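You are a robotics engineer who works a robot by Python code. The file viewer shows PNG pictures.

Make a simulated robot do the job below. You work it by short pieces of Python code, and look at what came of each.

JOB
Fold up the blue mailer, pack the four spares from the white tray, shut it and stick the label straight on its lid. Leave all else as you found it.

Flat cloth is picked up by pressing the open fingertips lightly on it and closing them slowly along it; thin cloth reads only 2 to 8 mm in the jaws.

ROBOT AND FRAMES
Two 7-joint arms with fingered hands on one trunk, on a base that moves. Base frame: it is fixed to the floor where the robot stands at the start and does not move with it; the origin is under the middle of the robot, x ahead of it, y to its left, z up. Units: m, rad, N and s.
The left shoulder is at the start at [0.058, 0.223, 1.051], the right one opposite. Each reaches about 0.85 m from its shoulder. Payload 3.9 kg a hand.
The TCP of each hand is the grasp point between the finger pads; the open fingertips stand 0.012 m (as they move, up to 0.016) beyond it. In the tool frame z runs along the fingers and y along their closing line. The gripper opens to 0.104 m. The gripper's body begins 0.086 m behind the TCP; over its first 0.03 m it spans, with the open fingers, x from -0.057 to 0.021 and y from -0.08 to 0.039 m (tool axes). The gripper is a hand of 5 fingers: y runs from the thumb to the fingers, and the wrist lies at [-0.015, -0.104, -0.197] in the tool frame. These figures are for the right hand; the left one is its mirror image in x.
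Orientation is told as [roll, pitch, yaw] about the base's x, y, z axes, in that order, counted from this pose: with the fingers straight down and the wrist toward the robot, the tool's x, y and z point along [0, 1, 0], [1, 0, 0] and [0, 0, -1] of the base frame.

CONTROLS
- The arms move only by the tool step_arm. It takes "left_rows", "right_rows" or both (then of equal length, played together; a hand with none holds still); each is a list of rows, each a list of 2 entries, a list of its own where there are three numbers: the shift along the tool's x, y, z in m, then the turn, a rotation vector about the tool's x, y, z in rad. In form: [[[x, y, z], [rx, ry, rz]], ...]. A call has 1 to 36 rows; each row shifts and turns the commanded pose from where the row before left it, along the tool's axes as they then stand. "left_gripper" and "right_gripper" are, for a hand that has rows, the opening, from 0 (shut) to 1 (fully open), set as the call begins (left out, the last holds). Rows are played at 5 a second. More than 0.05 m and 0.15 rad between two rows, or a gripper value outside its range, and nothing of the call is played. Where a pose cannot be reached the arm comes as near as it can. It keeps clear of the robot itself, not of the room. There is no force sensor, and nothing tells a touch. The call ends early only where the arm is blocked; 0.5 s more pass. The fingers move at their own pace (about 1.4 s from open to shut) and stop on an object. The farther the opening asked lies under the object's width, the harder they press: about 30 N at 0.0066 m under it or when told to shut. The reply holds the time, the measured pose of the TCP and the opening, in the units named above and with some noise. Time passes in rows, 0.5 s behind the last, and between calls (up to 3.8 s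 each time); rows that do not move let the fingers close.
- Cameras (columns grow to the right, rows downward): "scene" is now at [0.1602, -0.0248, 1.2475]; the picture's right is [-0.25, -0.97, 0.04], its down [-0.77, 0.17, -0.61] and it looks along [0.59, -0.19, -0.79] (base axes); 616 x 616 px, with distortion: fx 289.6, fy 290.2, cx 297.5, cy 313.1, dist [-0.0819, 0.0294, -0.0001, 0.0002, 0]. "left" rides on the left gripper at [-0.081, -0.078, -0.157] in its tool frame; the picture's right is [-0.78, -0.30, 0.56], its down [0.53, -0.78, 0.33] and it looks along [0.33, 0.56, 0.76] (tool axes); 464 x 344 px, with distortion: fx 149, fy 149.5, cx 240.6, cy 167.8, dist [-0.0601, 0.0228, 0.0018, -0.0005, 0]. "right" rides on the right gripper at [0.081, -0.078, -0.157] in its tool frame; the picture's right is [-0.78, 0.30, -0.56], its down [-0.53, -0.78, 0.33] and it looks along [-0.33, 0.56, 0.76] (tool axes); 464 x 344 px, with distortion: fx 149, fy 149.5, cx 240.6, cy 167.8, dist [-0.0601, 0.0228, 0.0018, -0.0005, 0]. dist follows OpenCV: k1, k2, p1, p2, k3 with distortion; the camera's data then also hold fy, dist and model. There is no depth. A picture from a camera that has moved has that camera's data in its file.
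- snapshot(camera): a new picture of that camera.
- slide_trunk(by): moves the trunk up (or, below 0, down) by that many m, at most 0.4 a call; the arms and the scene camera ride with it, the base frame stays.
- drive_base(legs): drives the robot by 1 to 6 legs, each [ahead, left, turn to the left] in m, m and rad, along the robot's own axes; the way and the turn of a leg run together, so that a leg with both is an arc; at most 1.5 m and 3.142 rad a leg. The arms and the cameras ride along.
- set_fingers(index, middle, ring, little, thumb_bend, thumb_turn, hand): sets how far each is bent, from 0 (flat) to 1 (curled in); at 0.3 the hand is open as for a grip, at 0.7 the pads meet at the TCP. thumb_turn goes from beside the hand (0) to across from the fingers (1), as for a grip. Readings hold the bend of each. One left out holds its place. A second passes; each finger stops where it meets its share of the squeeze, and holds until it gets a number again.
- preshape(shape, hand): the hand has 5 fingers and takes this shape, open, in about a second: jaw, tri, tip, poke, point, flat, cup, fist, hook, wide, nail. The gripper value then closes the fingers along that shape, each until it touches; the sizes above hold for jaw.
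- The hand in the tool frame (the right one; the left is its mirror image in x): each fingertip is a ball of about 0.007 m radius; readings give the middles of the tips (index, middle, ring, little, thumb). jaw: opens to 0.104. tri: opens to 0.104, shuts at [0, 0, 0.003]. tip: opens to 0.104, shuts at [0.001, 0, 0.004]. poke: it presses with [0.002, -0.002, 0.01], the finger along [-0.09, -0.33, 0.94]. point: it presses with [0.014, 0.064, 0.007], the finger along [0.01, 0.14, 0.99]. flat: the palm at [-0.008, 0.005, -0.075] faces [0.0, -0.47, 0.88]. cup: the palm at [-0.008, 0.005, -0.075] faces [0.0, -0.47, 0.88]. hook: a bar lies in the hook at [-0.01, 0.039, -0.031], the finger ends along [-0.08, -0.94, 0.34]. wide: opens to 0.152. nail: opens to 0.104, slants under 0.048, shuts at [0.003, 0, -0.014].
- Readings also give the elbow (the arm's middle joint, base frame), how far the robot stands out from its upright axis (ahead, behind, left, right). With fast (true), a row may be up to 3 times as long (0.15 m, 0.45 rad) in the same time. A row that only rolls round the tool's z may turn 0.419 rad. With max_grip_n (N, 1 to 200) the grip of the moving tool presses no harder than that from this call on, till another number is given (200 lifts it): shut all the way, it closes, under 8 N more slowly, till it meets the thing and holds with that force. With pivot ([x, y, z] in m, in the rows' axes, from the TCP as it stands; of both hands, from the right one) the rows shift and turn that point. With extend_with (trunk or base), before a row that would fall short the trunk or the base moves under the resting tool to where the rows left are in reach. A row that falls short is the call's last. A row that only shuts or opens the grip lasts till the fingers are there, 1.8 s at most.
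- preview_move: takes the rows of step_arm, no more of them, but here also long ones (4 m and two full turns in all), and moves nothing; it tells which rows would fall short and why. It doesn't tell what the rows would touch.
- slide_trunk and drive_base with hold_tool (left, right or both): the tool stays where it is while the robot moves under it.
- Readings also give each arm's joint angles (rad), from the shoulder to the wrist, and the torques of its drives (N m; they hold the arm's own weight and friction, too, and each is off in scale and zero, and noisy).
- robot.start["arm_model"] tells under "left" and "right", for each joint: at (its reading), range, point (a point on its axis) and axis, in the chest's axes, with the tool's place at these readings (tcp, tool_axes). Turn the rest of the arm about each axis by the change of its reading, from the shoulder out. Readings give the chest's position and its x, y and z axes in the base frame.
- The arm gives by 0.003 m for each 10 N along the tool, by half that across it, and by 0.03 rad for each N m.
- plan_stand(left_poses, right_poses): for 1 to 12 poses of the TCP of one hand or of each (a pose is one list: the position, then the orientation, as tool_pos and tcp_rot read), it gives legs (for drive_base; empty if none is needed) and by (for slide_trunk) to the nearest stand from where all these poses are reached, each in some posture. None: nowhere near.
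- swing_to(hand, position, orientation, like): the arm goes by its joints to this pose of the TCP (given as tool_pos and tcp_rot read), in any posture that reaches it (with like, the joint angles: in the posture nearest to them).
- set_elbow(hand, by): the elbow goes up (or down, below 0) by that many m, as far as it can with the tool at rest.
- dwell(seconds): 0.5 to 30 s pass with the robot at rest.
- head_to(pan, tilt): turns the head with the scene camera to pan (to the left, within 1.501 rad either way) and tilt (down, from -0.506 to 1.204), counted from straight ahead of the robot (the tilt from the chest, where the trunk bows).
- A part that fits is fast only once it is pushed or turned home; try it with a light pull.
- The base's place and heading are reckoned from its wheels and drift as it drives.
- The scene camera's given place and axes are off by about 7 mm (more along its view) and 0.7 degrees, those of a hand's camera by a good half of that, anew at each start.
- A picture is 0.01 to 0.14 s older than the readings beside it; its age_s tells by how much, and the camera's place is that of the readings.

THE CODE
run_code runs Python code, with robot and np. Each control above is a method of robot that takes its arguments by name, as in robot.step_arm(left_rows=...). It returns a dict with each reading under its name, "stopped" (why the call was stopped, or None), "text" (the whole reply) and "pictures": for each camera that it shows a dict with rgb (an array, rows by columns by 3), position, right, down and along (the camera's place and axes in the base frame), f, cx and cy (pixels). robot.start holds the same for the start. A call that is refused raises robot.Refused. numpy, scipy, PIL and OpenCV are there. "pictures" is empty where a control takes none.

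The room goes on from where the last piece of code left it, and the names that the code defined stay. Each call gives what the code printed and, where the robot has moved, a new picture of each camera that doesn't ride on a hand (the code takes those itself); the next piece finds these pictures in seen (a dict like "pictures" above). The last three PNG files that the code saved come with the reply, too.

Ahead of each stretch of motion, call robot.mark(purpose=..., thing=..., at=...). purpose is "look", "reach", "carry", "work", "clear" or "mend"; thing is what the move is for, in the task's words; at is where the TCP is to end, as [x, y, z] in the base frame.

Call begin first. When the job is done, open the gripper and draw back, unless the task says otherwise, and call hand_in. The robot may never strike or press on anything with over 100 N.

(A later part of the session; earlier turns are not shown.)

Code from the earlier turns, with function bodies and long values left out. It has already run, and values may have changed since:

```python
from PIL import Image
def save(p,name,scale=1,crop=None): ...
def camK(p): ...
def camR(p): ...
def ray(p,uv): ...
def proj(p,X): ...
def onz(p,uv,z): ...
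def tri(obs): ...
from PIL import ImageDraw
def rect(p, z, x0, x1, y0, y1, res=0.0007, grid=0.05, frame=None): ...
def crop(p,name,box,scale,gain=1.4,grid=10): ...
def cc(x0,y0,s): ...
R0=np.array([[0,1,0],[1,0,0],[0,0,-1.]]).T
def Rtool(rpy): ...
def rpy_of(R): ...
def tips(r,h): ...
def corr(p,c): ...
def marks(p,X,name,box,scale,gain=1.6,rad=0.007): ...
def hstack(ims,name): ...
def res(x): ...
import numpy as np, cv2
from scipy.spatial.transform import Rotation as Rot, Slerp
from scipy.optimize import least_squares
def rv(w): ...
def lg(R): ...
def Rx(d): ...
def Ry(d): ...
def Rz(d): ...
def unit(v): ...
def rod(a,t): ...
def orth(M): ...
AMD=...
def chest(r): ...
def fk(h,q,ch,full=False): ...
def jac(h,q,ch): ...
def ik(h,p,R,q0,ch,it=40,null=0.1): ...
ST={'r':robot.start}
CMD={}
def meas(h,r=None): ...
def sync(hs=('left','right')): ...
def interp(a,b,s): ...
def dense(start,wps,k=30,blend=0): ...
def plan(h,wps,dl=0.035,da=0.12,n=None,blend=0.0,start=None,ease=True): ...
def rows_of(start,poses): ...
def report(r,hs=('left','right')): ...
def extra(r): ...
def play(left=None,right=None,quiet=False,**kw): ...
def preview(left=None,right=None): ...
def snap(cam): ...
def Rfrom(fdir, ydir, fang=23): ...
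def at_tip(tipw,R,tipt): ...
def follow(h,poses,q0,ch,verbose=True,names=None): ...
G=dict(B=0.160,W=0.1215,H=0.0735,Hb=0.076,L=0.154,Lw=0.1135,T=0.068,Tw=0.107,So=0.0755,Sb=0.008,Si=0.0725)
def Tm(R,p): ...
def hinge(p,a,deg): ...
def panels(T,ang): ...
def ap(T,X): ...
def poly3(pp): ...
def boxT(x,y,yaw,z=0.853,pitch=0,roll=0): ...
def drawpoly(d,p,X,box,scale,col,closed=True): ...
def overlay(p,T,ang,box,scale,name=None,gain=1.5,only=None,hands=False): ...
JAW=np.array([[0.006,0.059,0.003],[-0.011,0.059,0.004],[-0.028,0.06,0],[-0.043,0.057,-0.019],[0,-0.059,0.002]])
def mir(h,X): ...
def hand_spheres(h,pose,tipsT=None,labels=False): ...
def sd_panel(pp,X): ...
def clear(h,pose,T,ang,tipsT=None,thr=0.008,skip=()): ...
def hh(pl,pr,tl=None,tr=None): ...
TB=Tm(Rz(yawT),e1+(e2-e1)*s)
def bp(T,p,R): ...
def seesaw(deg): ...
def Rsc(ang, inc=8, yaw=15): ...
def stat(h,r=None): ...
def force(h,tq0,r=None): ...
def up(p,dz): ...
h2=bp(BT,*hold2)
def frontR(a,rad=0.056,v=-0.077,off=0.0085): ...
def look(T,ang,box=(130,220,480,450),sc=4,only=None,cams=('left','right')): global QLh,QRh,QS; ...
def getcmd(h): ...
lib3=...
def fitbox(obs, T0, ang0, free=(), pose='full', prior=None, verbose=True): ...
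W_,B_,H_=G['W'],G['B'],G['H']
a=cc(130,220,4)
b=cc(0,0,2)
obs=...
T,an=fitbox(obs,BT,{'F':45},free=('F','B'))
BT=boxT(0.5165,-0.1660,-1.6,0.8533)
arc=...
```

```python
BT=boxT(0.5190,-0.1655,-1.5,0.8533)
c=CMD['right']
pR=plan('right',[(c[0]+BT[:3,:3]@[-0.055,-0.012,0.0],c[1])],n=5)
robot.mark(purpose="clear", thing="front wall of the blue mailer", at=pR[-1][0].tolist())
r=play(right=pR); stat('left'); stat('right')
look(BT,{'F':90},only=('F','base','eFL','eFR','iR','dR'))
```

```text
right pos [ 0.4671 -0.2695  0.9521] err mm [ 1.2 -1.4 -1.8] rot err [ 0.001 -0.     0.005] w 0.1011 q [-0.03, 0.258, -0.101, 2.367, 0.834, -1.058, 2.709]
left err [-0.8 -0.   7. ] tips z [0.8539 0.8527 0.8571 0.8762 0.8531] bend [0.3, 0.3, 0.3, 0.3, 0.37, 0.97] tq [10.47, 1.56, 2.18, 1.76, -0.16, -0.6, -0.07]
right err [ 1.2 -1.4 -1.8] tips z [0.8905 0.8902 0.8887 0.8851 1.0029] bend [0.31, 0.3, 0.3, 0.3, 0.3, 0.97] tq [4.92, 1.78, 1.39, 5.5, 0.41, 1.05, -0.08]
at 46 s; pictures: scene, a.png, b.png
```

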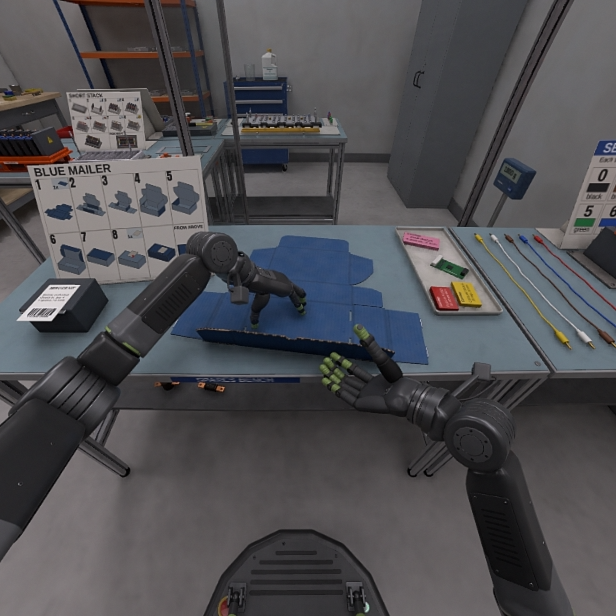

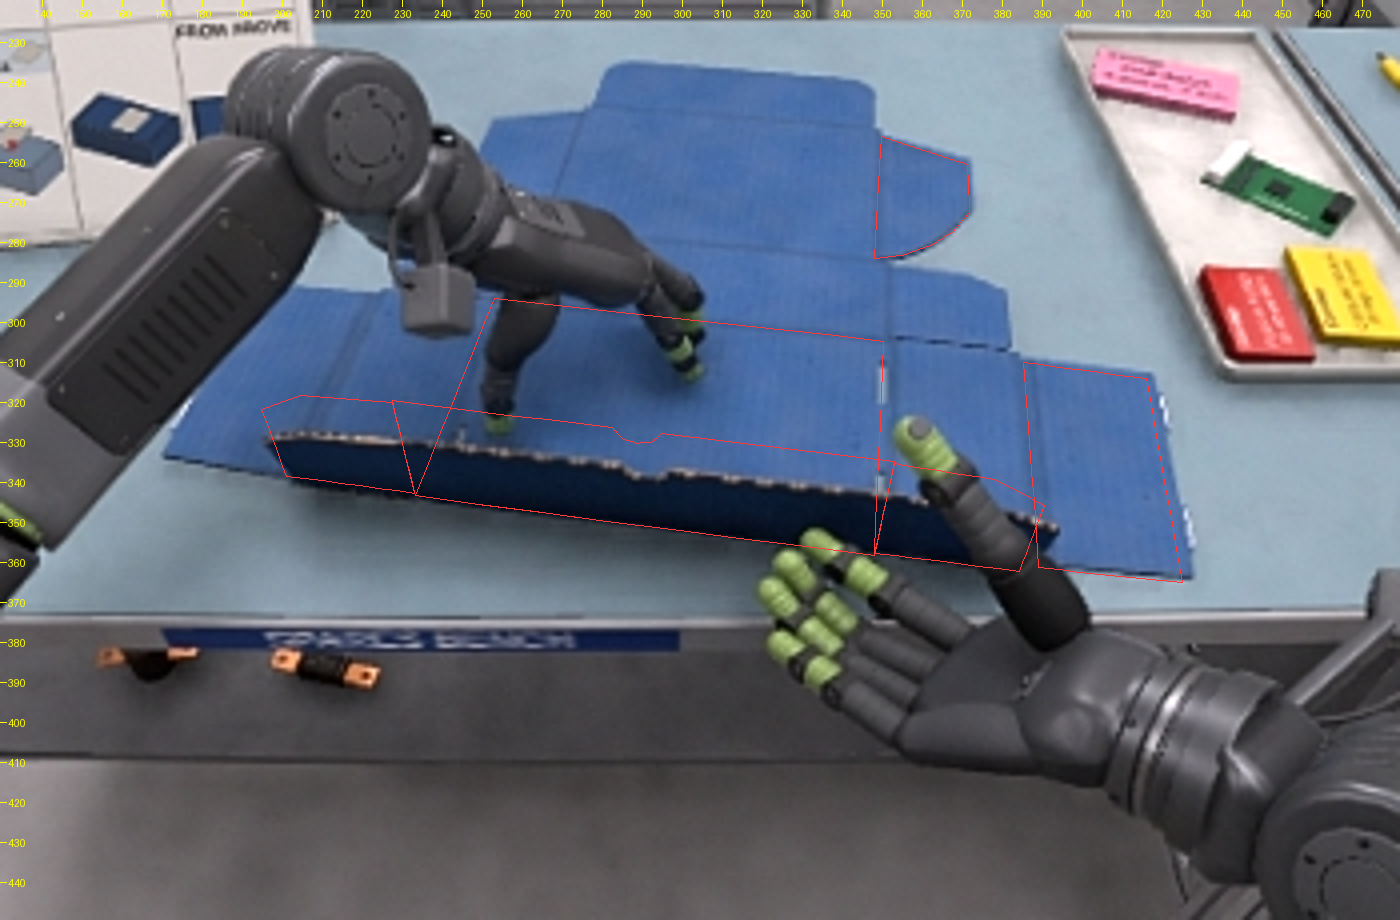

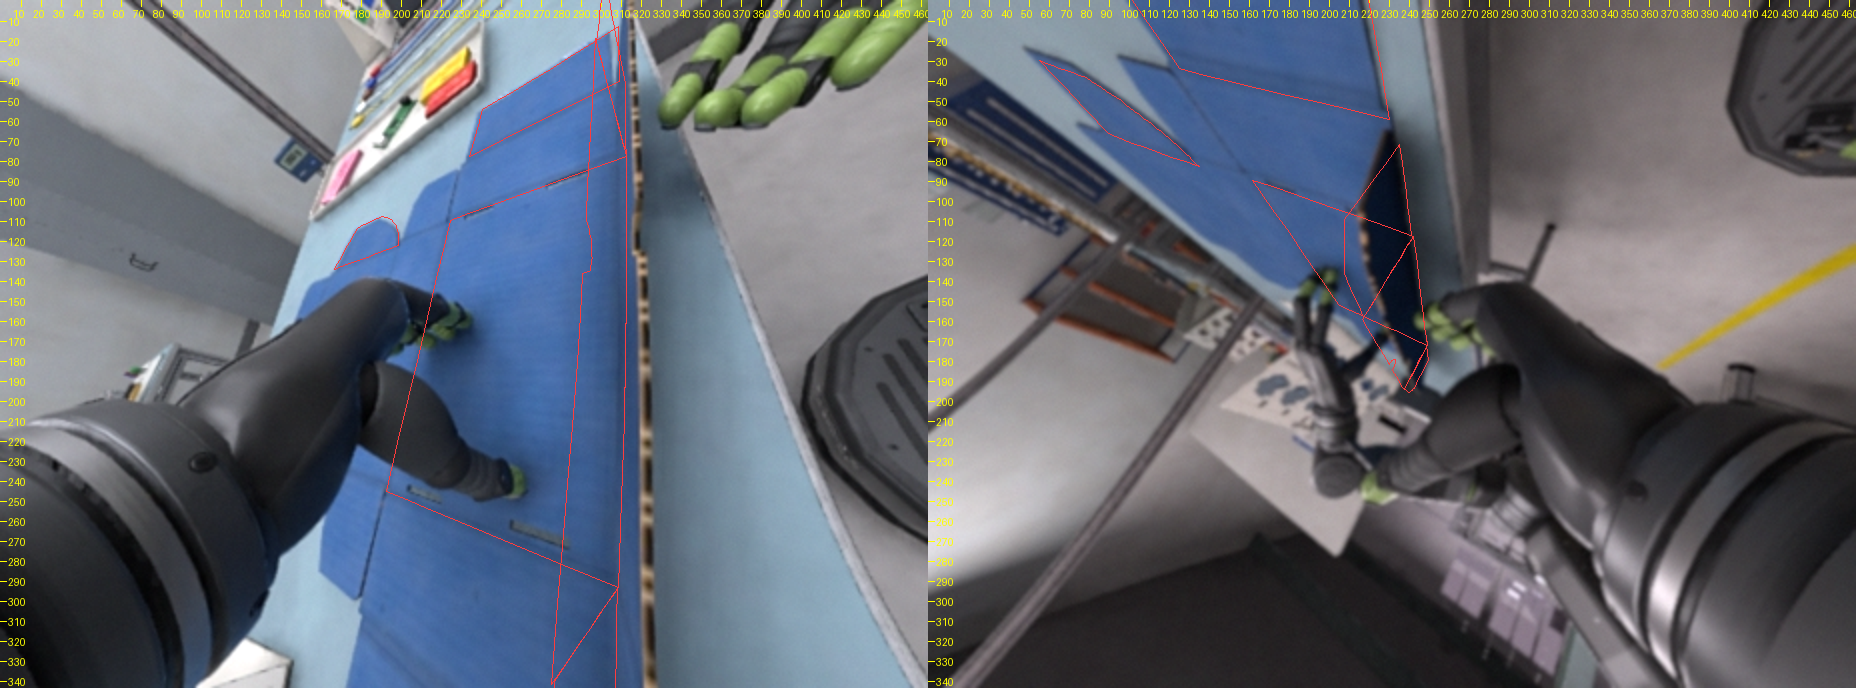

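```python
a=cc(130,220,4);b=cc(0,0,2)
obs=[(QS,'iR',(0.007,-0.2775),a(1193,579)),(QS,'iR',(0.153,-0.2775),a(1153,373)),(QS,'iL',(0.007,0.2775),a(163,454)),(QS,'base',(B_,-W_),a(888,340)),(QS,'dR',(0.356,-0.1765),a(972,160)),(QS,'dL',(0.356,0.1765),a(494,120)),
(QS,'F',(-H_,0.012),a(622,468)),(QS,'F',(-H_,-0.012),a(668,473)),(QLh,'F',((-H_,0.1),(-H_,0.012)),b(647,450)),(QLh,'F',((-H_,-0.1),(-H_,-0.012)),b(637,100))]
BT,an=fitbox(obs,BT,{'F':73},free=('F',),pose='plane')
RH3=Rz(-72)@R0@Rx(-0.7)
hold3=at_tip([0.092,0.082,0.007],RH3,[0.0007,-0.0588,0.002]); h3=bp(BT,*hold3)
print(hold3[0]+mir('left',JAW)@RH3.T)
pL=plan('left',[up(CMD['left'],0.016),up(h3,0.009),up(h3,-0.005)],blend=0.008,dl=0.015)
arcp=[bp(BT,*up(frontR(a_,rad,off=0.006),-0.005)) for a_,rad in ((75,0.056),(95,0.057),(110,0.058),(125,0.059),(139,0.060))]
for a_,p in zip((75,95,110,125,139),arcp): print(a_,clear('right',p,BT,{'F':a_},thr=0.01),hh(h3,p),clear('left',h3,BT,{'F':a_},thr=0.02,skip=('base',)))
r=preview(left=pL,right=arcp)
```

```text
pos [ 0.5204 -0.1719  0.8533] rpy [ 0.   0.  -0.8] {'F': np.float64(74.3)} res [ 0.1 -0.8  0.1  0.2 -0.2 -0.1  0.9 -0.3 -0.4  0.5  0.3  0.2 -0.8 -1.4  0.4 -1.2 -0.2  0.3]
[[ 0.122  -0.0321  0.0074]
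 [ 0.1382 -0.0269  0.0064]
 [ 0.1547 -0.0225  0.0105]
 [ 0.1679 -0.0148  0.0294]
 [ 0.0913  0.082   0.007 ]]
75 {'F': ('f0', np.float64(-1.7))} ('f0', 'f0', 133) {'B': ('f2', np.float64(4.6)), 'table': ('f1', np.float64(1.2))}
95 {'F': ('f0', np.float64(-3.7))} ('f0', 'f0', 116) {'B': ('f2', np.float64(4.6)), 'table': ('f1', np.float64(1.2))}
110 {'F': ('f0', np.float64(-5.2))} ('f0', 'f0', 102) {'B': ('f2', np.float64(4.6)), 'table': ('f1', np.float64(1.2))}
125 {'F': ('f0', np.float64(-6.6))} ('f0', 'f0', 90) {'B': ('f2', np.float64(4.6)), 'table': ('f1', np.float64(1.2))}
139 {'F': ('f0', np.float64(-7.6))} ('f0', 'f0', 79) {'B': ('f2', np.float64(4.6)), 'table': ('f1', np.float64(1.2))}
every row is in reach
left fingertips at the last pose, as now bent (base frame): [[0.642, -0.204, 0.856], [0.658, -0.2, 0.855], [0.675, -0.196, 0.859], [0.688, -0.189, 0.878], [0.613, -0.095, 0.855]]
right fingertips at the last pose, as now bent (base frame): [[0.562, -0.25, 0.891], [0.548, -0.239, 0.892], [0.532, -0.232, 0.891], [0.509, -0.239, 0.887], [0.536, -0.275, 1.005]]
at 48 s; pictures: scene
```

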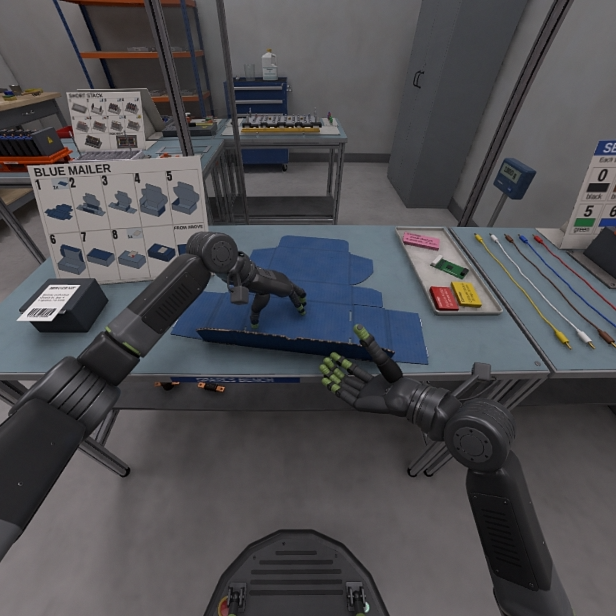

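```python
robot.mark(purpose="work", thing="overbend the front wall of the blue mailer", at=arcp[-1][0].tolist())
r=play(left=pL,right=plan('right',[(arcp[0][0]+BT[:3,:3]@[-0.006,0,0],arcp[0][1])],n=len(pL))); stat('left')
r=play(right=plan('right',arcp[1:],n=8)); stat('right')
look(BT,{'F':138},only=('F','base','eFL','eFR','iR','dR'))
```

```text
left pos [ 0.6293 -0.1491  0.8629] err mm [-0.9 -1.5  4.9] rot err [-0.013 -0.007 -0.003] w 0.1013 q [1.203, 0.147, -0.819, 0.904, 1.325, -1.34, -0.913]
right pos [ 0.4728 -0.2669  0.9534] err mm [-0.2 -0.9  0.6] rot err [-0.001  0.001  0.002] w 0.1011 q [-0.045, 0.258, -0.099, 2.316, 0.916, -0.956, 2.616]
left err [-0.9 -1.5  4.9] tips z [0.8542 0.8536 0.8574 0.8765 0.8531] bend [0.3, 0.31, 0.3, 0.3, 0.32, 0.98] tq [13.23, -0.25, 2.89, 3.37, 0.09, 0.15, -0.02]
right pos [ 0.5448 -0.2616  0.9457] err mm [ 0.7  0.6 -1. ] rot err [0.002 0.006 0.004] w 0.1001 q [0.211, 0.272, -0.134, 2.117, 0.89, -1.084, 2.693]
right err [ 0.7  0.6 -1. ] tips z [0.8923 0.8831 0.8818 0.8789 0.9971] bend [0.36, 0.3, 0.3, 0.3, 0.3, 0.97] tq [8.98, 1.69, 2.98, 4.13, -0.63, 1.17, 0.02]
at 52 s; pictures: scene, a.png, b.png
```

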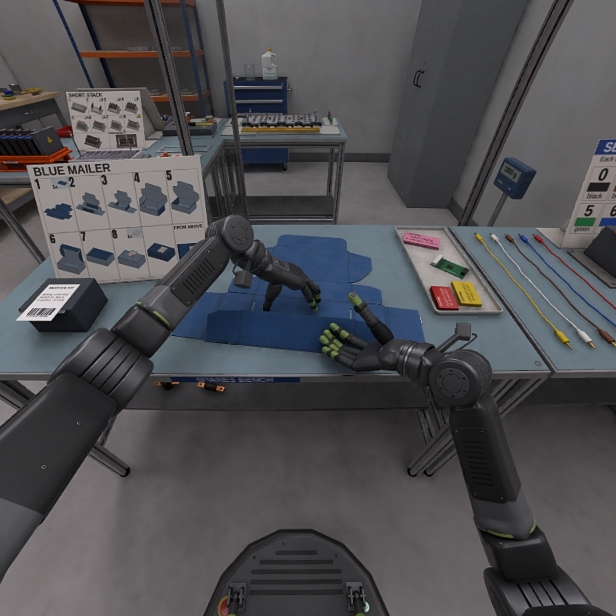

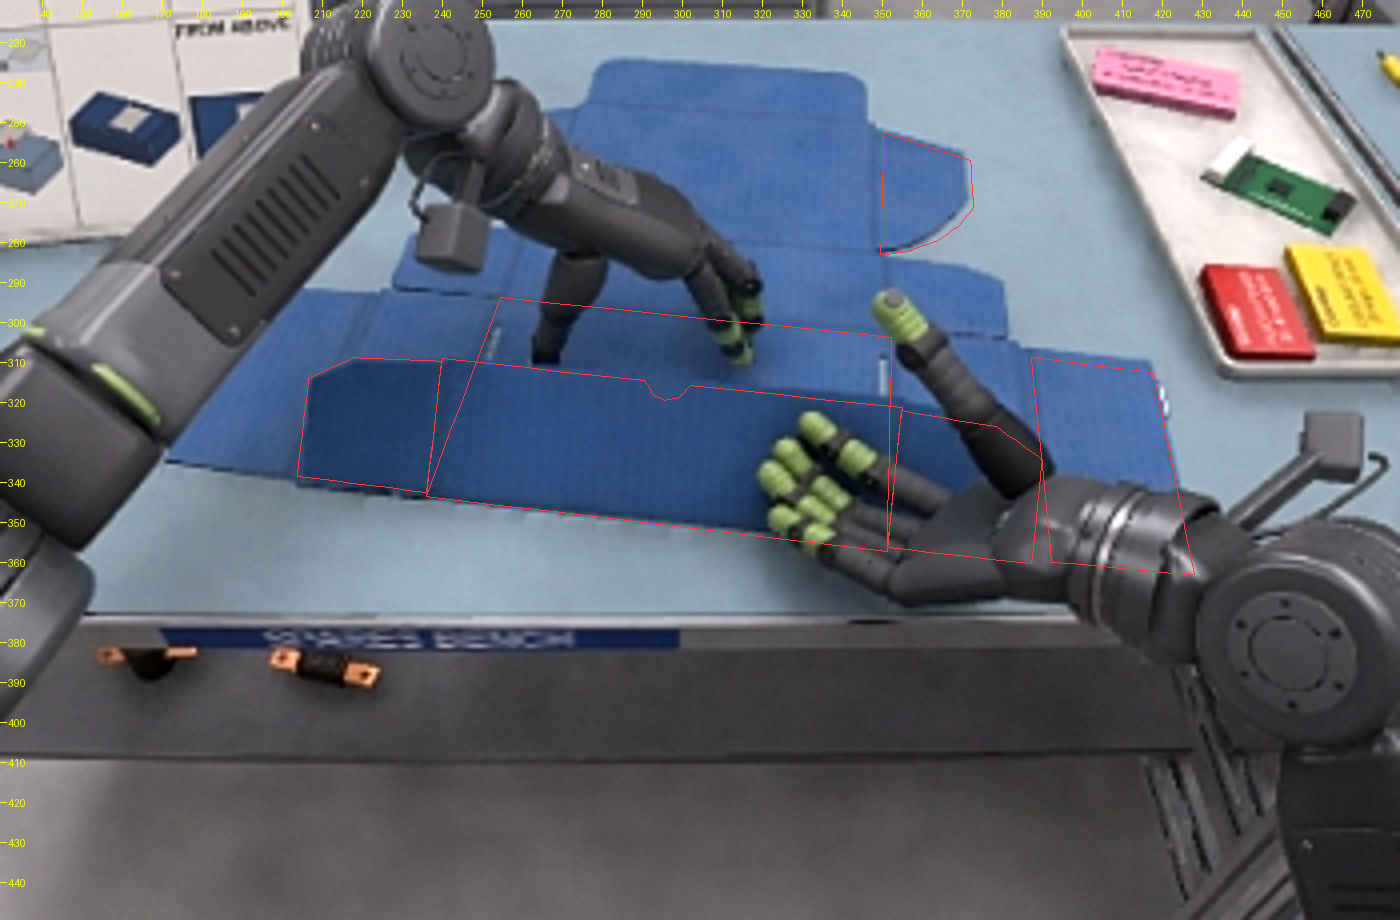

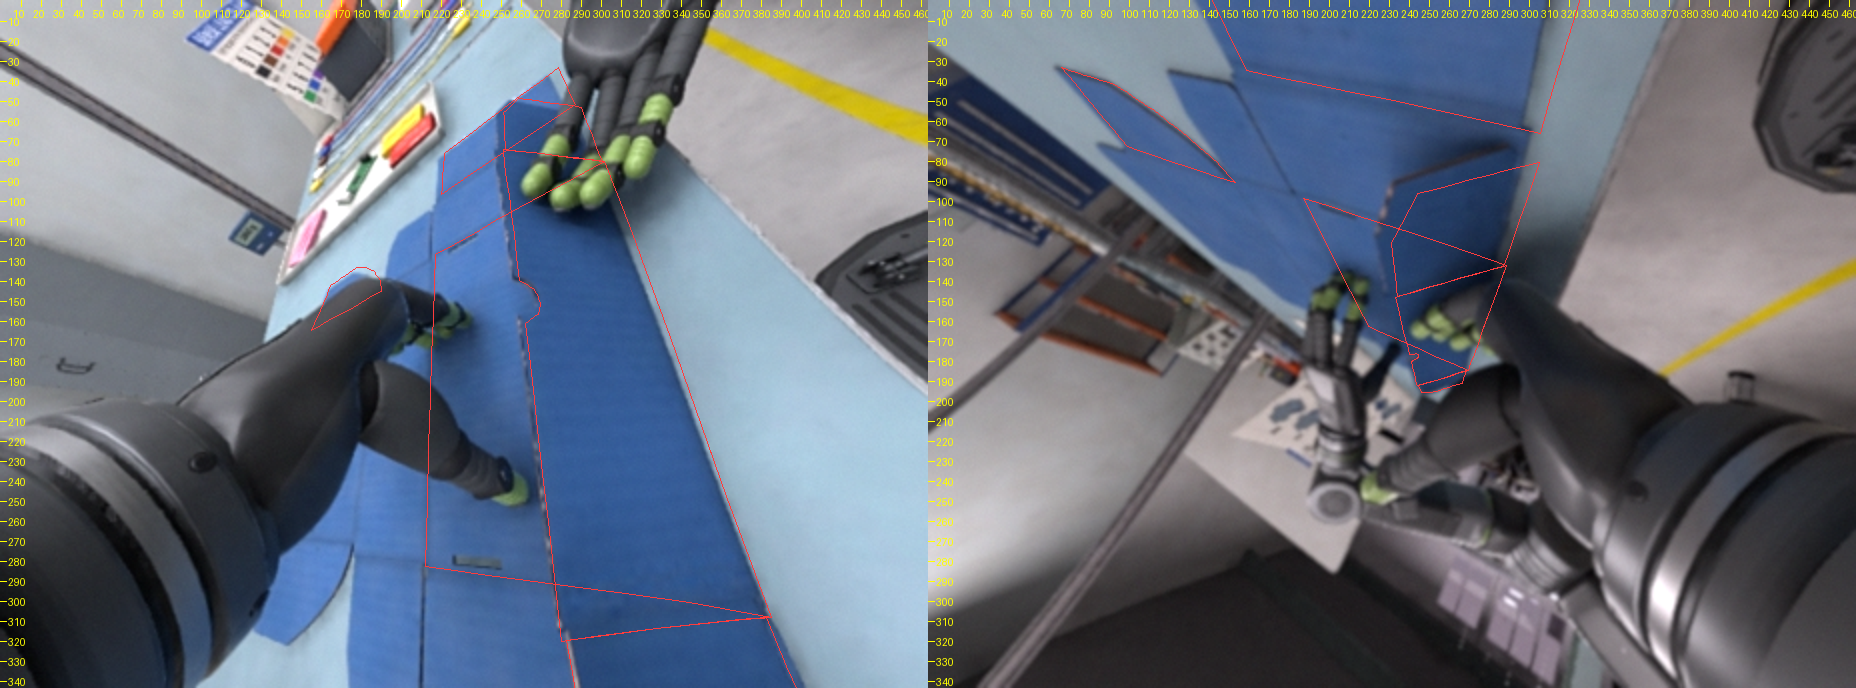

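```python
pR=plan('right',[arcp[2],(arcp[1][0]+BT[:3,:3]@[-0.03,-0.015,0.0],arcp[1][1])],n=6,blend=0.01)
robot.mark(purpose="clear", thing="front wall of the blue mailer", at=pR[-1][0].tolist())
r=play(right=pR); stat('right')
look(BT,{'F':90},only=('F','base','eFL','eFR','iR','dR'))
```

```text
right pos [ 0.4704 -0.2789  0.957 ] err mm [ 1.3  0.6 -1.5] rot err [0.001 0.002 0.001] w 0.1026 q [-0.038, 0.29, -0.065, 2.354, 0.927, -1.012, 2.663]
right err [ 1.3  0.6 -1.5] tips z [0.8979 0.8961 0.8945 0.8901 1.007 ] bend [0.31, 0.3, 0.3, 0.3, 0.3, 0.97] tq [5.54, 2.03, 1.52, 5.27, 0.47, 1.05, -0.04]
at 54 s; pictures: scene, a.png, b.png
```

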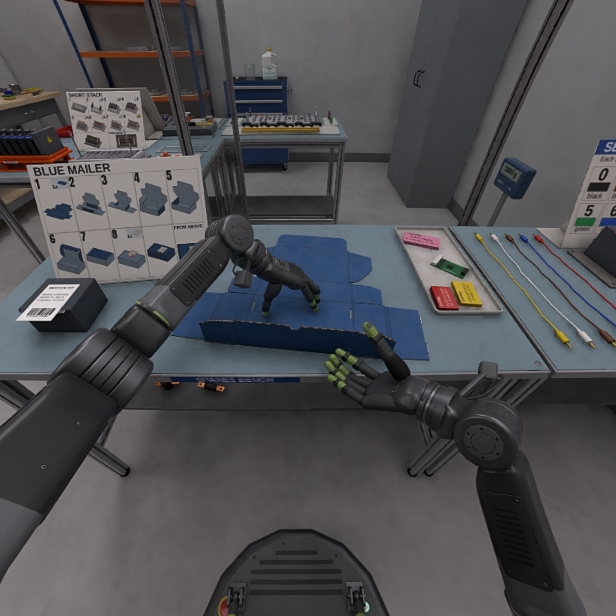

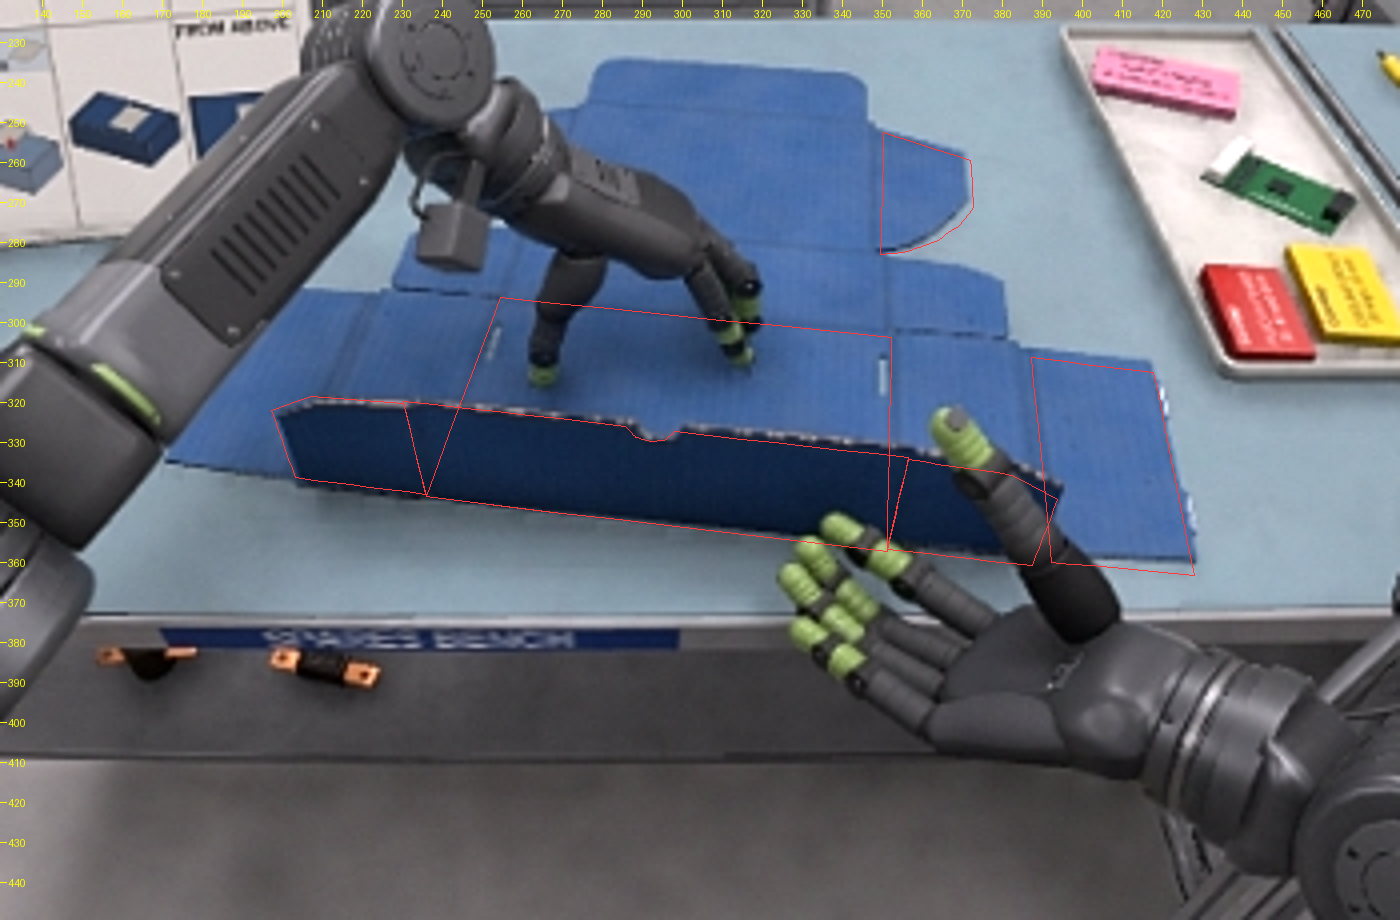

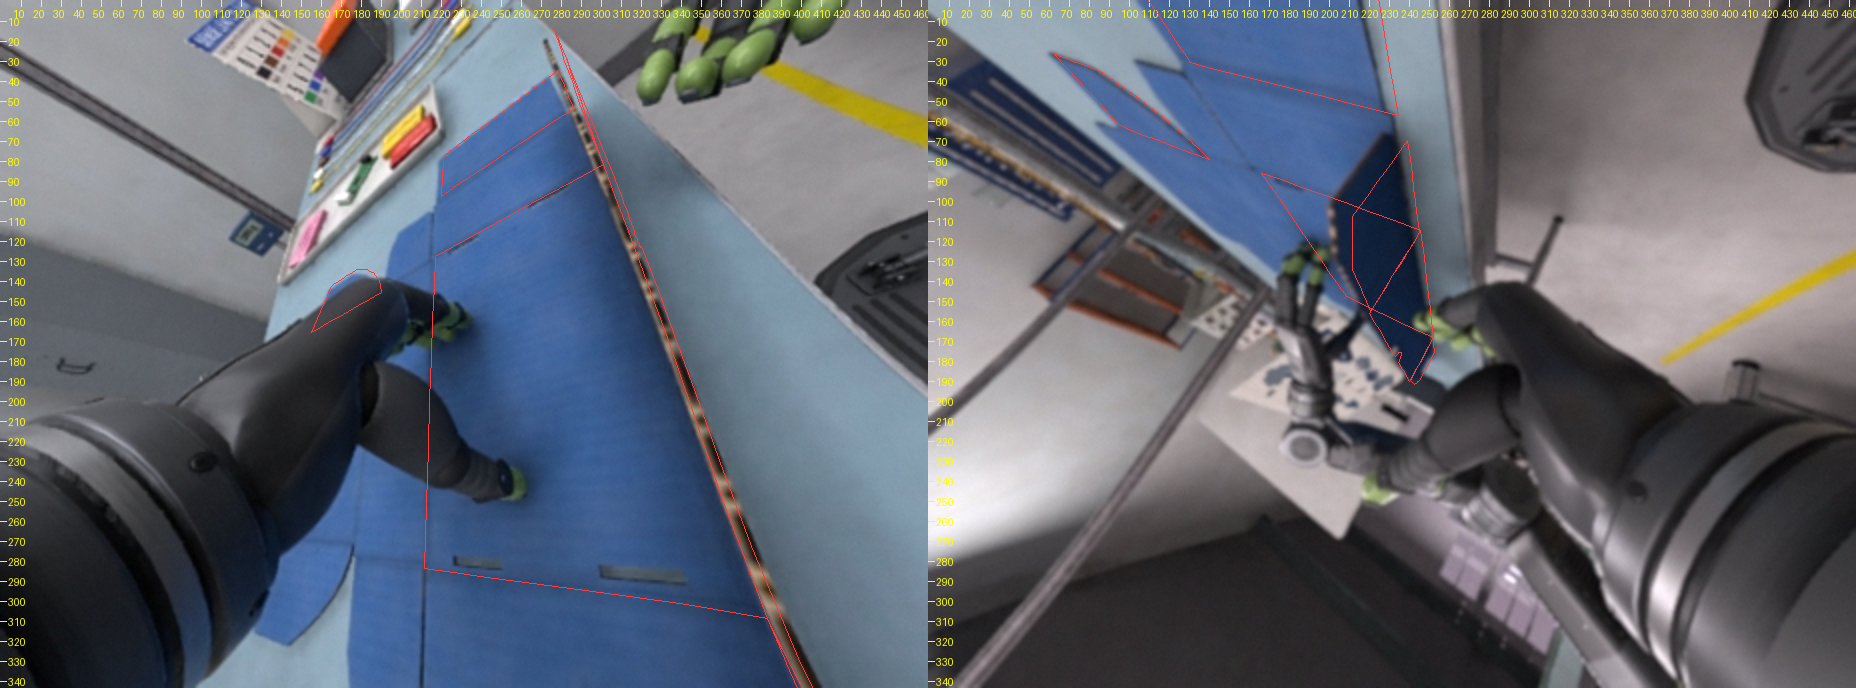

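```python
obs=[(QS,'iR',(0.007,-0.2775),a(1196,562)),(QS,'iR',(0.153,-0.2775),a(1151,362)),(QS,'iL',(0.007,0.2775),a(166,461)),(QS,'base',(0.121,-0.117),a(883,375)),(QS,'base',(0.121,0.117),a(493,342)),(QS,'dR',(0.356,-0.1765),a(963,153)),(QS,'eBL',(B_+0.055,0.1945),a(407,238)),(QS,'eBR',(B_+0.055,-0.1945),a(1003,283)),
(QS,'F',(-H_,0.012),a(629,424)),(QS,'F',(-H_,-0.012),a(678,429)),(QLh,'F',((-H_,0.1),(-H_,0.012)),b(722,470)),(QLh,'F',((-H_,-0.1),(-H_,-0.012)),b(620,213)),(QLh,'base',(0.0375,0.117),b(642,575)),(QLh,'base',(0.121,0.117),b(477,563))]
BT,an=fitbox(obs,BT,{'F':90},free=('F',),pose='plane')
lib4=r'''
OBST=[((0.16,-0.52,-0.01),(0.63,-0.32,0.028)),   # tray, bench frame
      ((0.27,0.20,0),(0.50,0.66,0.30)),          # card
      ((0.06,0.47,0),(0.24,0.61,0.08))]          # dispenser
def sph(h,tipsT=None):
    S=hand_spheres(h,(np.zeros(3),np.eye(3)),tipsT,True)
    return np.array([s[0] for s in S]),np.array([s[1] for s in S]),[s[2] for s in S]
def envd(X):
    Y=(X-TB[:3,3])@TB[:3,:3];dx=np.maximum(-Y[:,0],0);dz=np.maximum(Y[:,2],-0.04-Y[:,2])
    d=np.where(dz>0,np.hypot(dx,dz),np.where(dx>0,dx,np.maximum(dz,-Y[:,0])))
    o=np.full(len(X),9.)
    for lo,hi in OBST:
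        q=np.maximum(np.array(lo)-Y,Y-np.array(hi));o=np.minimum(o,np.linalg.norm(np.maximum(q,0),axis=1)+np.minimum(q.max(1),0))
    return d,o
def shoulder(h):
    c=chest(ST['r']);return c[0]+c[1]@AMD[h][1][1]
def opt(h,pose0,targets,states,tipsT=None,touch={},margin=0.007,other=None,ref=None,wref=1.0,extra=None,tmargin=0.012,reach=(0.27,0.60),ontable=(),tipn=2):
    # targets: (point in tool, world point, weight or 3x3); touch: {panel:[fingers]} may touch with their ends
    X0,r,lab=sph(h,tipsT);lab=np.array(lab);PS=[panels(T,a) for T,a in states]
    def ends(fs):
        m=np.zeros(len(r),bool)
        for f in fs: m[np.where(lab==f)[0][:tipn]]=True
        return m
    def nearends(fs):
        m=np.zeros(len(r),bool)
        for f in fs: m[np.where(lab==f)[0]]=True
        return m
    M={}
    for k in PS[0]:
        m=np.full(len(r),margin)+np.where(np.isin(lab,['wrist','cam','fl']),0.008,0)
        if k in touch: m[nearends(touch[k])]=0.001;m[ends(touch[k])]=-0.003
        M[k]=m
    mt=np.full(len(r),tmargin)+np.where(np.isin(lab,['wrist','cam','fl']),0.008,0);mt[nearends(ontable)]=-0.002
    if other is not None:
        oh='left' if h=='right' else 'right';So=hand_spheres(oh,other[0],other[1]);XO=np.array([s[0] for s in So]);ro=np.array([s[1] for s in So])
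    ref=ref or pose0;sh=shoulder(h);wi=list(lab).index('wrist')
    def mk(x): return pose0[0]+x[:3],rv(x[3:])@pose0[1]
    def f(x):
        p,R=mk(x);X=p+X0@R.T;o=[]
        for pt,w,wt in targets:
            e=(p+R@pt-w)*1000;o.append(wt*e if np.isscalar(wt) else np.array(wt)@e)
        for P in PS:
            for k,pp in P.items(): o.append(np.minimum(sd_panel(pp,X)-r-M[k],0)*1000)
        d,ob=envd(X);o.append(np.minimum(d-r-mt,0)*1000);o.append(np.minimum(ob-r-0.012,0)*1000)
        if other is not None: o.append(np.minimum((np.linalg.norm(X[:,None]-XO[None],axis=2)-ro[None]).min(1)-r-0.02,0)*500)
        dw=np.linalg.norm(X[wi]-sh);o.append([max(dw-reach[1],0)*1000,max(reach[0]-dw,0)*1000])
        o.append(lg(R@ref[1].T)*wref)
        if extra: o.append(np.atleast_1d(extra(p,R)))
        return np.concatenate([np.atleast_1d(z) for z in o])
    s=least_squares(f,np.zeros(6),x_scale=[.01]*3+[.1]*3,diff_step=None,max_nfev=60)
    return mk(s.x),s.cost
def show(h,pose,T,ang,tipsT=None,thr=0.008):
    o=clear(h,pose,T,ang,tipsT,thr);return ' '.join('%s:%s %.0f'%(k,v[0],v[1]) for k,v in o.items())
def inbox(T,pose,tipsT): return ap(np.linalg.inv(T),pose[0]+np.array(tipsT)@pose[1].T)
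def fakecam(eye,at,f=900,size=600):
    al=unit(np.array(at)-eye);ri=unit(np.cross(al,[0,0,1.]) if abs(al[2])<0.99 else TB[:3,:3]@[0,-1,0]);dn=np.cross(al,ri)
    return dict(position=np.array(eye,float),right=ri,down=dn,along=al,f=f,cx=size/2,cy=size/2,dist=np.zeros(5),rgb=np.full((size,size,3),40,np.uint8))
def sketch(T,ang,hands,name=None,c=(0.06,0,0.09),f=2200,size=560):
    c=ap(T,c);ims=[]
    for d in ([0,-2,0.001],[-2,0,0.001],[-0.001,0,2]):
        p=fakecam(c+T[:3,:3]@d,c,f,size);im=Image.fromarray(p['rgb']);dr=ImageDraw.Draw(im)
        drawpoly(dr,p,ap(TB,[[0,-.5,0],[0,.5,0],[.5,.5,0],[.5,-.5,0]]),(0,0),1,(150,150,150))
        for h,pose,tt in hands:
            for x,r in hand_spheres(h,pose,tt):
                u,v=proj(p,x)[0];rr=r*f/((x-p['position'])@p['along']);dr.ellipse([u-rr,v-rr,u+rr,v+rr],outline=(0,220,0) if h=='left' else (255,200,0))
        for k,pp in panels(T,ang).items(): drawpoly(dr,p,poly3(pp),(0,0),1,(90,160,255))
        ims.append(im)
    W=sum(i.width for i in ims);o=Image.new('RGB',(W,size))
    for i,im in enumerate(ims):o.paste(im,(i*size,0))
    if name:o.save(name)
    return o
def vstack(ims,name):
    W=max(i.width for i in ims);H=sum(i.height for i in ims);o=Image.new('RGB',(W,H));y=0
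    for i in ims:o.paste(i,(0,y));y+=i.height
    o.save(name)
'''
exec(lib4)
BT1=TB@Tm(np.eye(3),[-0.035,0,0.0018])
JL=mir('left',JAW)
best=[]
for yaw,tilt in ((-20,10),(-40,10),(-60,15),(-80,25),(0,8)):
    R=Rz(yaw)@Ry(-tilt)@R0
    p0=bp(BT1,*at_tip([0.10,0.0,0.007],R,JL[1]))
    Wz=np.diag([0.05,0.03,3])@BT1[:3,:3].T
    ps,c=opt('left',p0,[(JL[1],ap(BT1,[0.125,0.0,0.0068]),Wz),(JL[0],ap(BT1,[0.12,-0.015,0.007]),np.diag([0,0,2.])@BT1[:3,:3].T)],[(BT1,{'F':90,'B':131,'lid':10})],touch={'base':['f0','f1','f2']},ontable=['f0','f1','f2'],margin=0.006,tmargin=0.008,wref=2.0)
    print(yaw,tilt,round(c,1),np.round(inbox(BT1,ps,JL)[[0,1,4]],3).tolist(),np.degrees(rpy_of(BT1[:3,:3].T@ps[1])).round(),show('left',ps,BT1,{'F':90,'B':131,'lid':10}))
    best.append((c,ps))
vstack([sketch(BT1,{'F':90,'B':131,'lid':10},[('left',best[i][1],None)]) for i in (0,2)],'a.png')
```

```text
pos [ 0.5225 -0.1757  0.8533] rpy [0.  0.  0.7] {'F': np.float64(90.1)} res [ 0.6 -0.3  0.  -0.1 -0.8 -0.2  0.3  0.3 -0.2  0.1 -0.1  0.4  1.  -0.6  0.3 -0.1  1.2 -0.   1.5 -0.1  0.   0.2 -0.2  0.5  0.4  0.7]
-20 10 31.0 [[0.067, 0.005, 0.007], [0.067, 0.022, 0.008], [-0.049, 0.015, -0.01]] [ 5. -9. -2.] base:f0 0 F:palm 2 table:f0 2
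-40 10 1174.3 [[0.127, -0.002, 0.009], [0.123, 0.014, 0.008], [0.018, -0.029, -0.026]] [ -1. -18.  17.] base:t -8 F:fl -11 B:f0 7 lid:palm -3 tuck:wrist -3 table:f1 2
-60 15 1569.0 [[0.073, 0.005, 0.002], [0.085, 0.012, 0.011], [0.023, 0.112, -0.01]] [ 35.  -8. -63.] base:t -8 F:palm -12 lid:palm 1 tuck:wrist 7 sL:t 4 table:f0 -3
-80 25 206.3 [[0.013, 0.057, 0.009], [0.029, 0.056, 0.006], [0.012, 0.158, -0.053]] [ -9. -31. -86.] base:f1 -1 F:f0 6 eFL:tb 5 sL:tb -8 bL:tb 5 table:f2 2
0 8 20.3 [[0.054, -0.015, 0.008], [0.053, 0.002, 0.007], [-0.064, -0.013, -0.003]] [ 1. -6.  2.] base:f1 0 F:palm 3 table:f1 2
at 54 s; pictures: a.png
```

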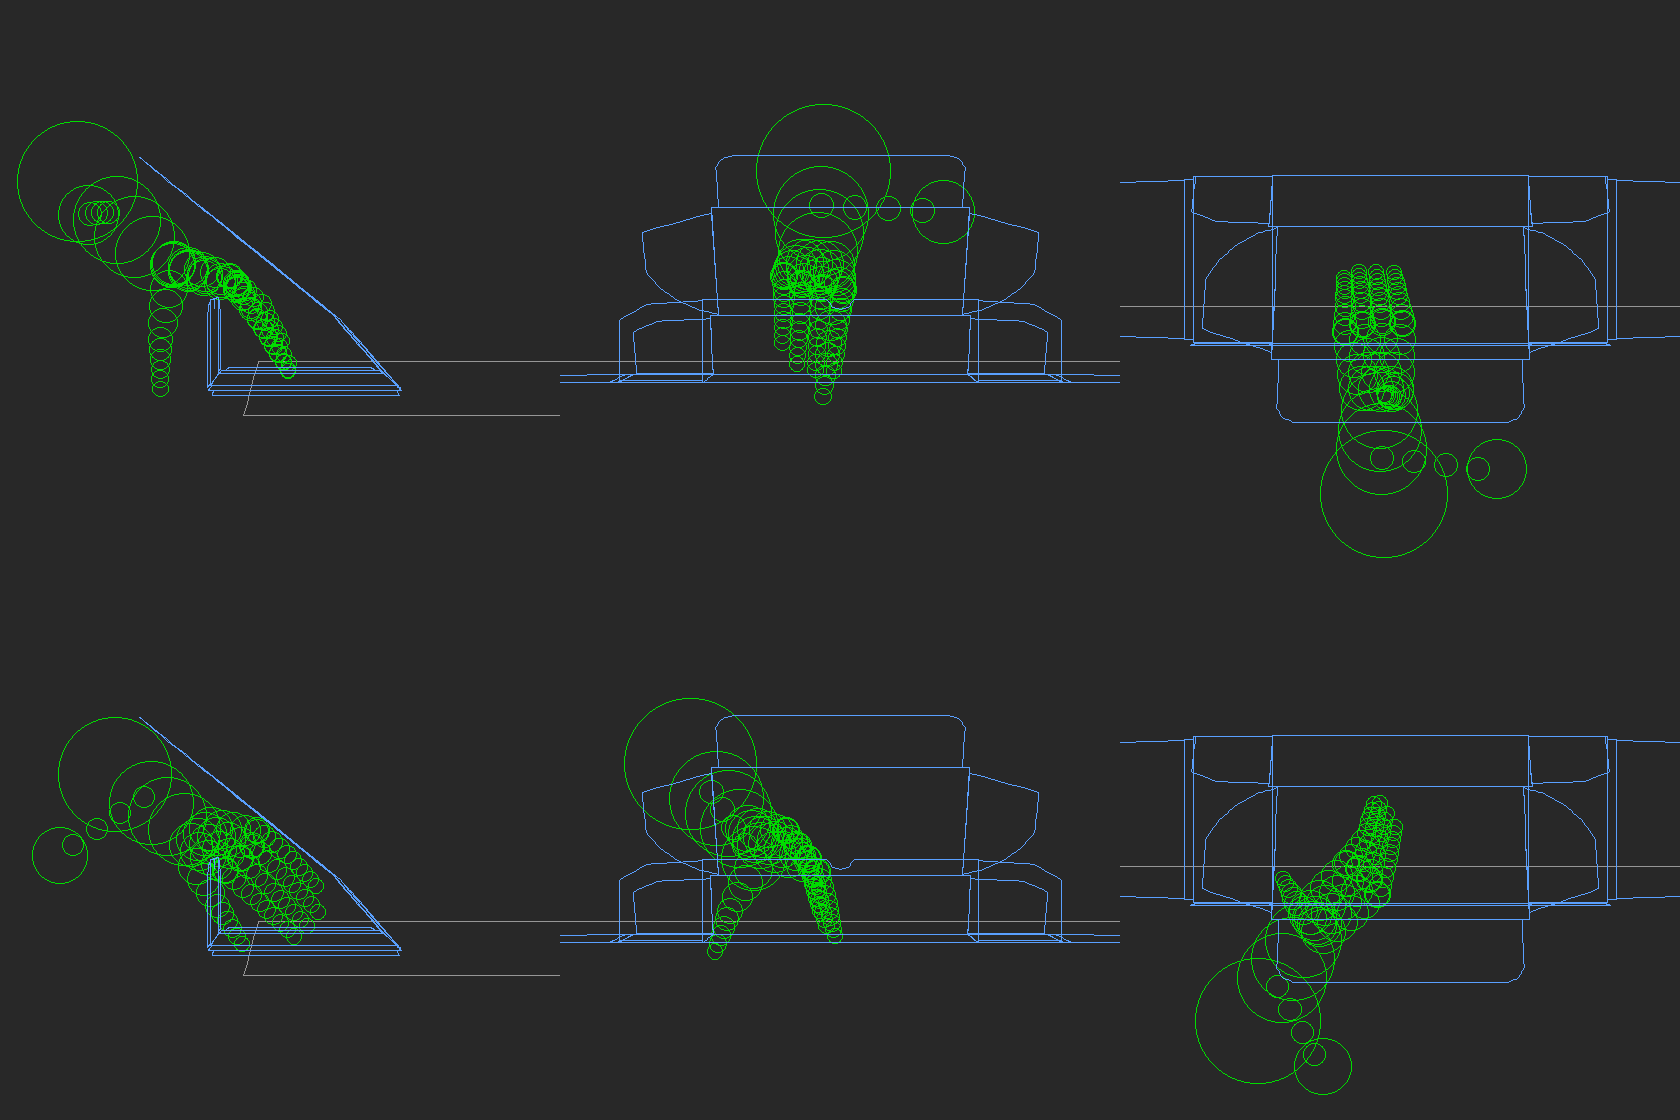

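```python
BT1=TB@Tm(np.eye(3),[-0.022,0,0.0018])
Rst=Ry(-7)@R0
strad=at_tip([0.061,0.028,0.0068],Rst,JL[1]); hs=bp(BT1,*strad)
print(np.round(inbox(BT1,hs,JL),4),show('left',hs,BT1,{'F':90,'B':131,'lid':10},thr=0.02))
def seqB(T,angs,p0,tt,rads,vs,lidd=5):
    out=[];p=p0
    for th,rad,v in zip(angs,rads,vs):
        an={'F':90,'B':th,'lid':lidd if rad>0.08 else 0}
        Tp=panels(T,an)['B'][0]
        Wm=np.diag([0.25,0.25,2])@Tp[:3,:3].T
        tg=ap(Tp,[B_+rad,v,-0.0075])
        p=(p[0]+tg-(p[0]+p[1]@tt[1]),p[1])
        p,c=opt('right',p,[(tt[1],tg,Wm)],[(T,an)],tipsT=tt,touch={'B':['f0','f1','f2','f3'],'lid':['f0','f1','f2'],'dR':['f0','f1']},margin=0.006,tmargin=0.008,other=(hs,None),wref=8.0)
        fd=Tp[:3,:3].T@p[1]@unit([0,0.39,0.92])
        print(th,round(c,1),np.round(ap(np.linalg.inv(Tp),p[0]+tt@p[1].T)[:3]-[B_,0,0],3).tolist(),'fdir',np.round(fd,2),'dors',np.round(Tp[:3,:3].T@p[1]@[0,0.92,-0.39],2),show('right',p,T,an,tt))
        out.append(p)
    return out
p0=bp(BT1,*at_tip([0.24,-0.10,0.04],Rsc(20,0,5),JAW[1]))
angsB=[25,40,55,70,85,100,115,130]
sq=seqB(BT1,angsB,p0,JAW,[0.095]*8,[-0.10]*8)
vstack([sketch(BT1,{'F':90,'B':angsB[i],'lid':5},[('left',hs,None),('right',sq[i],None)],c=(0.1,-0.1,0.1),f=1700,size=500) for i in (0,4,7)],'a.png')
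```

```text
[[ 0.0609  0.011   0.0078]
 [ 0.061   0.028   0.0068]
 [ 0.0615  0.045   0.0109]
 [ 0.0562  0.06    0.0294]
 [-0.0564  0.017  -0.0056]] base:f1 -0 F:palm 2 tuck:wrist 8 table:f1 2
25 53.0 [[0.126, -0.137, -0.007], [0.11, -0.133, -0.009], [0.093, -0.134, -0.013]] fdir [ 0.19  0.98 -0.1 ] dors [ 0.1  -0.12 -0.99] eBR:p3 5 dR:f0 -0 table:f3 7
40 27.8 [[0.113, -0.126, -0.007], [0.096, -0.124, -0.009], [0.079, -0.126, -0.013]] fdir [ 0.08  1.   -0.02] dors [ 0.13 -0.03 -0.99] B:f2 5 lid:f1 6 eBR:p3 5 dR:f1 1
55 8.8 [[0.108, -0.107, -0.008], [0.091, -0.106, -0.009], [0.074, -0.109, -0.013]] fdir [0.   1.   0.07] dors [ 0.08  0.07 -0.99] B:f2 4 lid:f1 1 eBR:f2 5 dR:f1 1
70 2.6 [[0.112, -0.097, -0.008], [0.095, -0.096, -0.008], [0.079, -0.099, -0.011]] fdir [-0.    0.99  0.16] dors [ 0.04  0.16 -0.99] B:f2 3 lid:f1 0 eBR:palm 6 dR:f1 3
85 2.1 [[0.111, -0.096, -0.009], [0.094, -0.095, -0.008], [0.077, -0.098, -0.01]] fdir [0.01 0.97 0.25] dors [-0.06  0.25 -0.97] B:f2 1 lid:f1 0 eBR:f2 8 dR:f1 4
100 2.1 [[0.11, -0.095, -0.011], [0.093, -0.095, -0.008], [0.076, -0.097, -0.008]] fdir [0.05 0.94 0.34] dors [-0.16  0.34 -0.92] B:f2 -1 lid:f2 -1 eBR:f2 8 dR:f2 6
115 2.2 [[0.108, -0.095, -0.013], [0.092, -0.094, -0.008], [0.075, -0.097, -0.006]] fdir [0.11 0.9  0.42] dors [-0.27  0.43 -0.86] B:f2 -3 lid:f2 -3 eBR:f2 8 dR:f2 6
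130 2.9 [[0.108, -0.096, -0.014], [0.092, -0.096, -0.008], [0.075, -0.097, -0.006]] fdir [0.17 0.87 0.47] dors [-0.28  0.5  -0.82] B:f2 -3 lid:f2 -3 dR:f2 6
at 54 s; pictures: a.png
```

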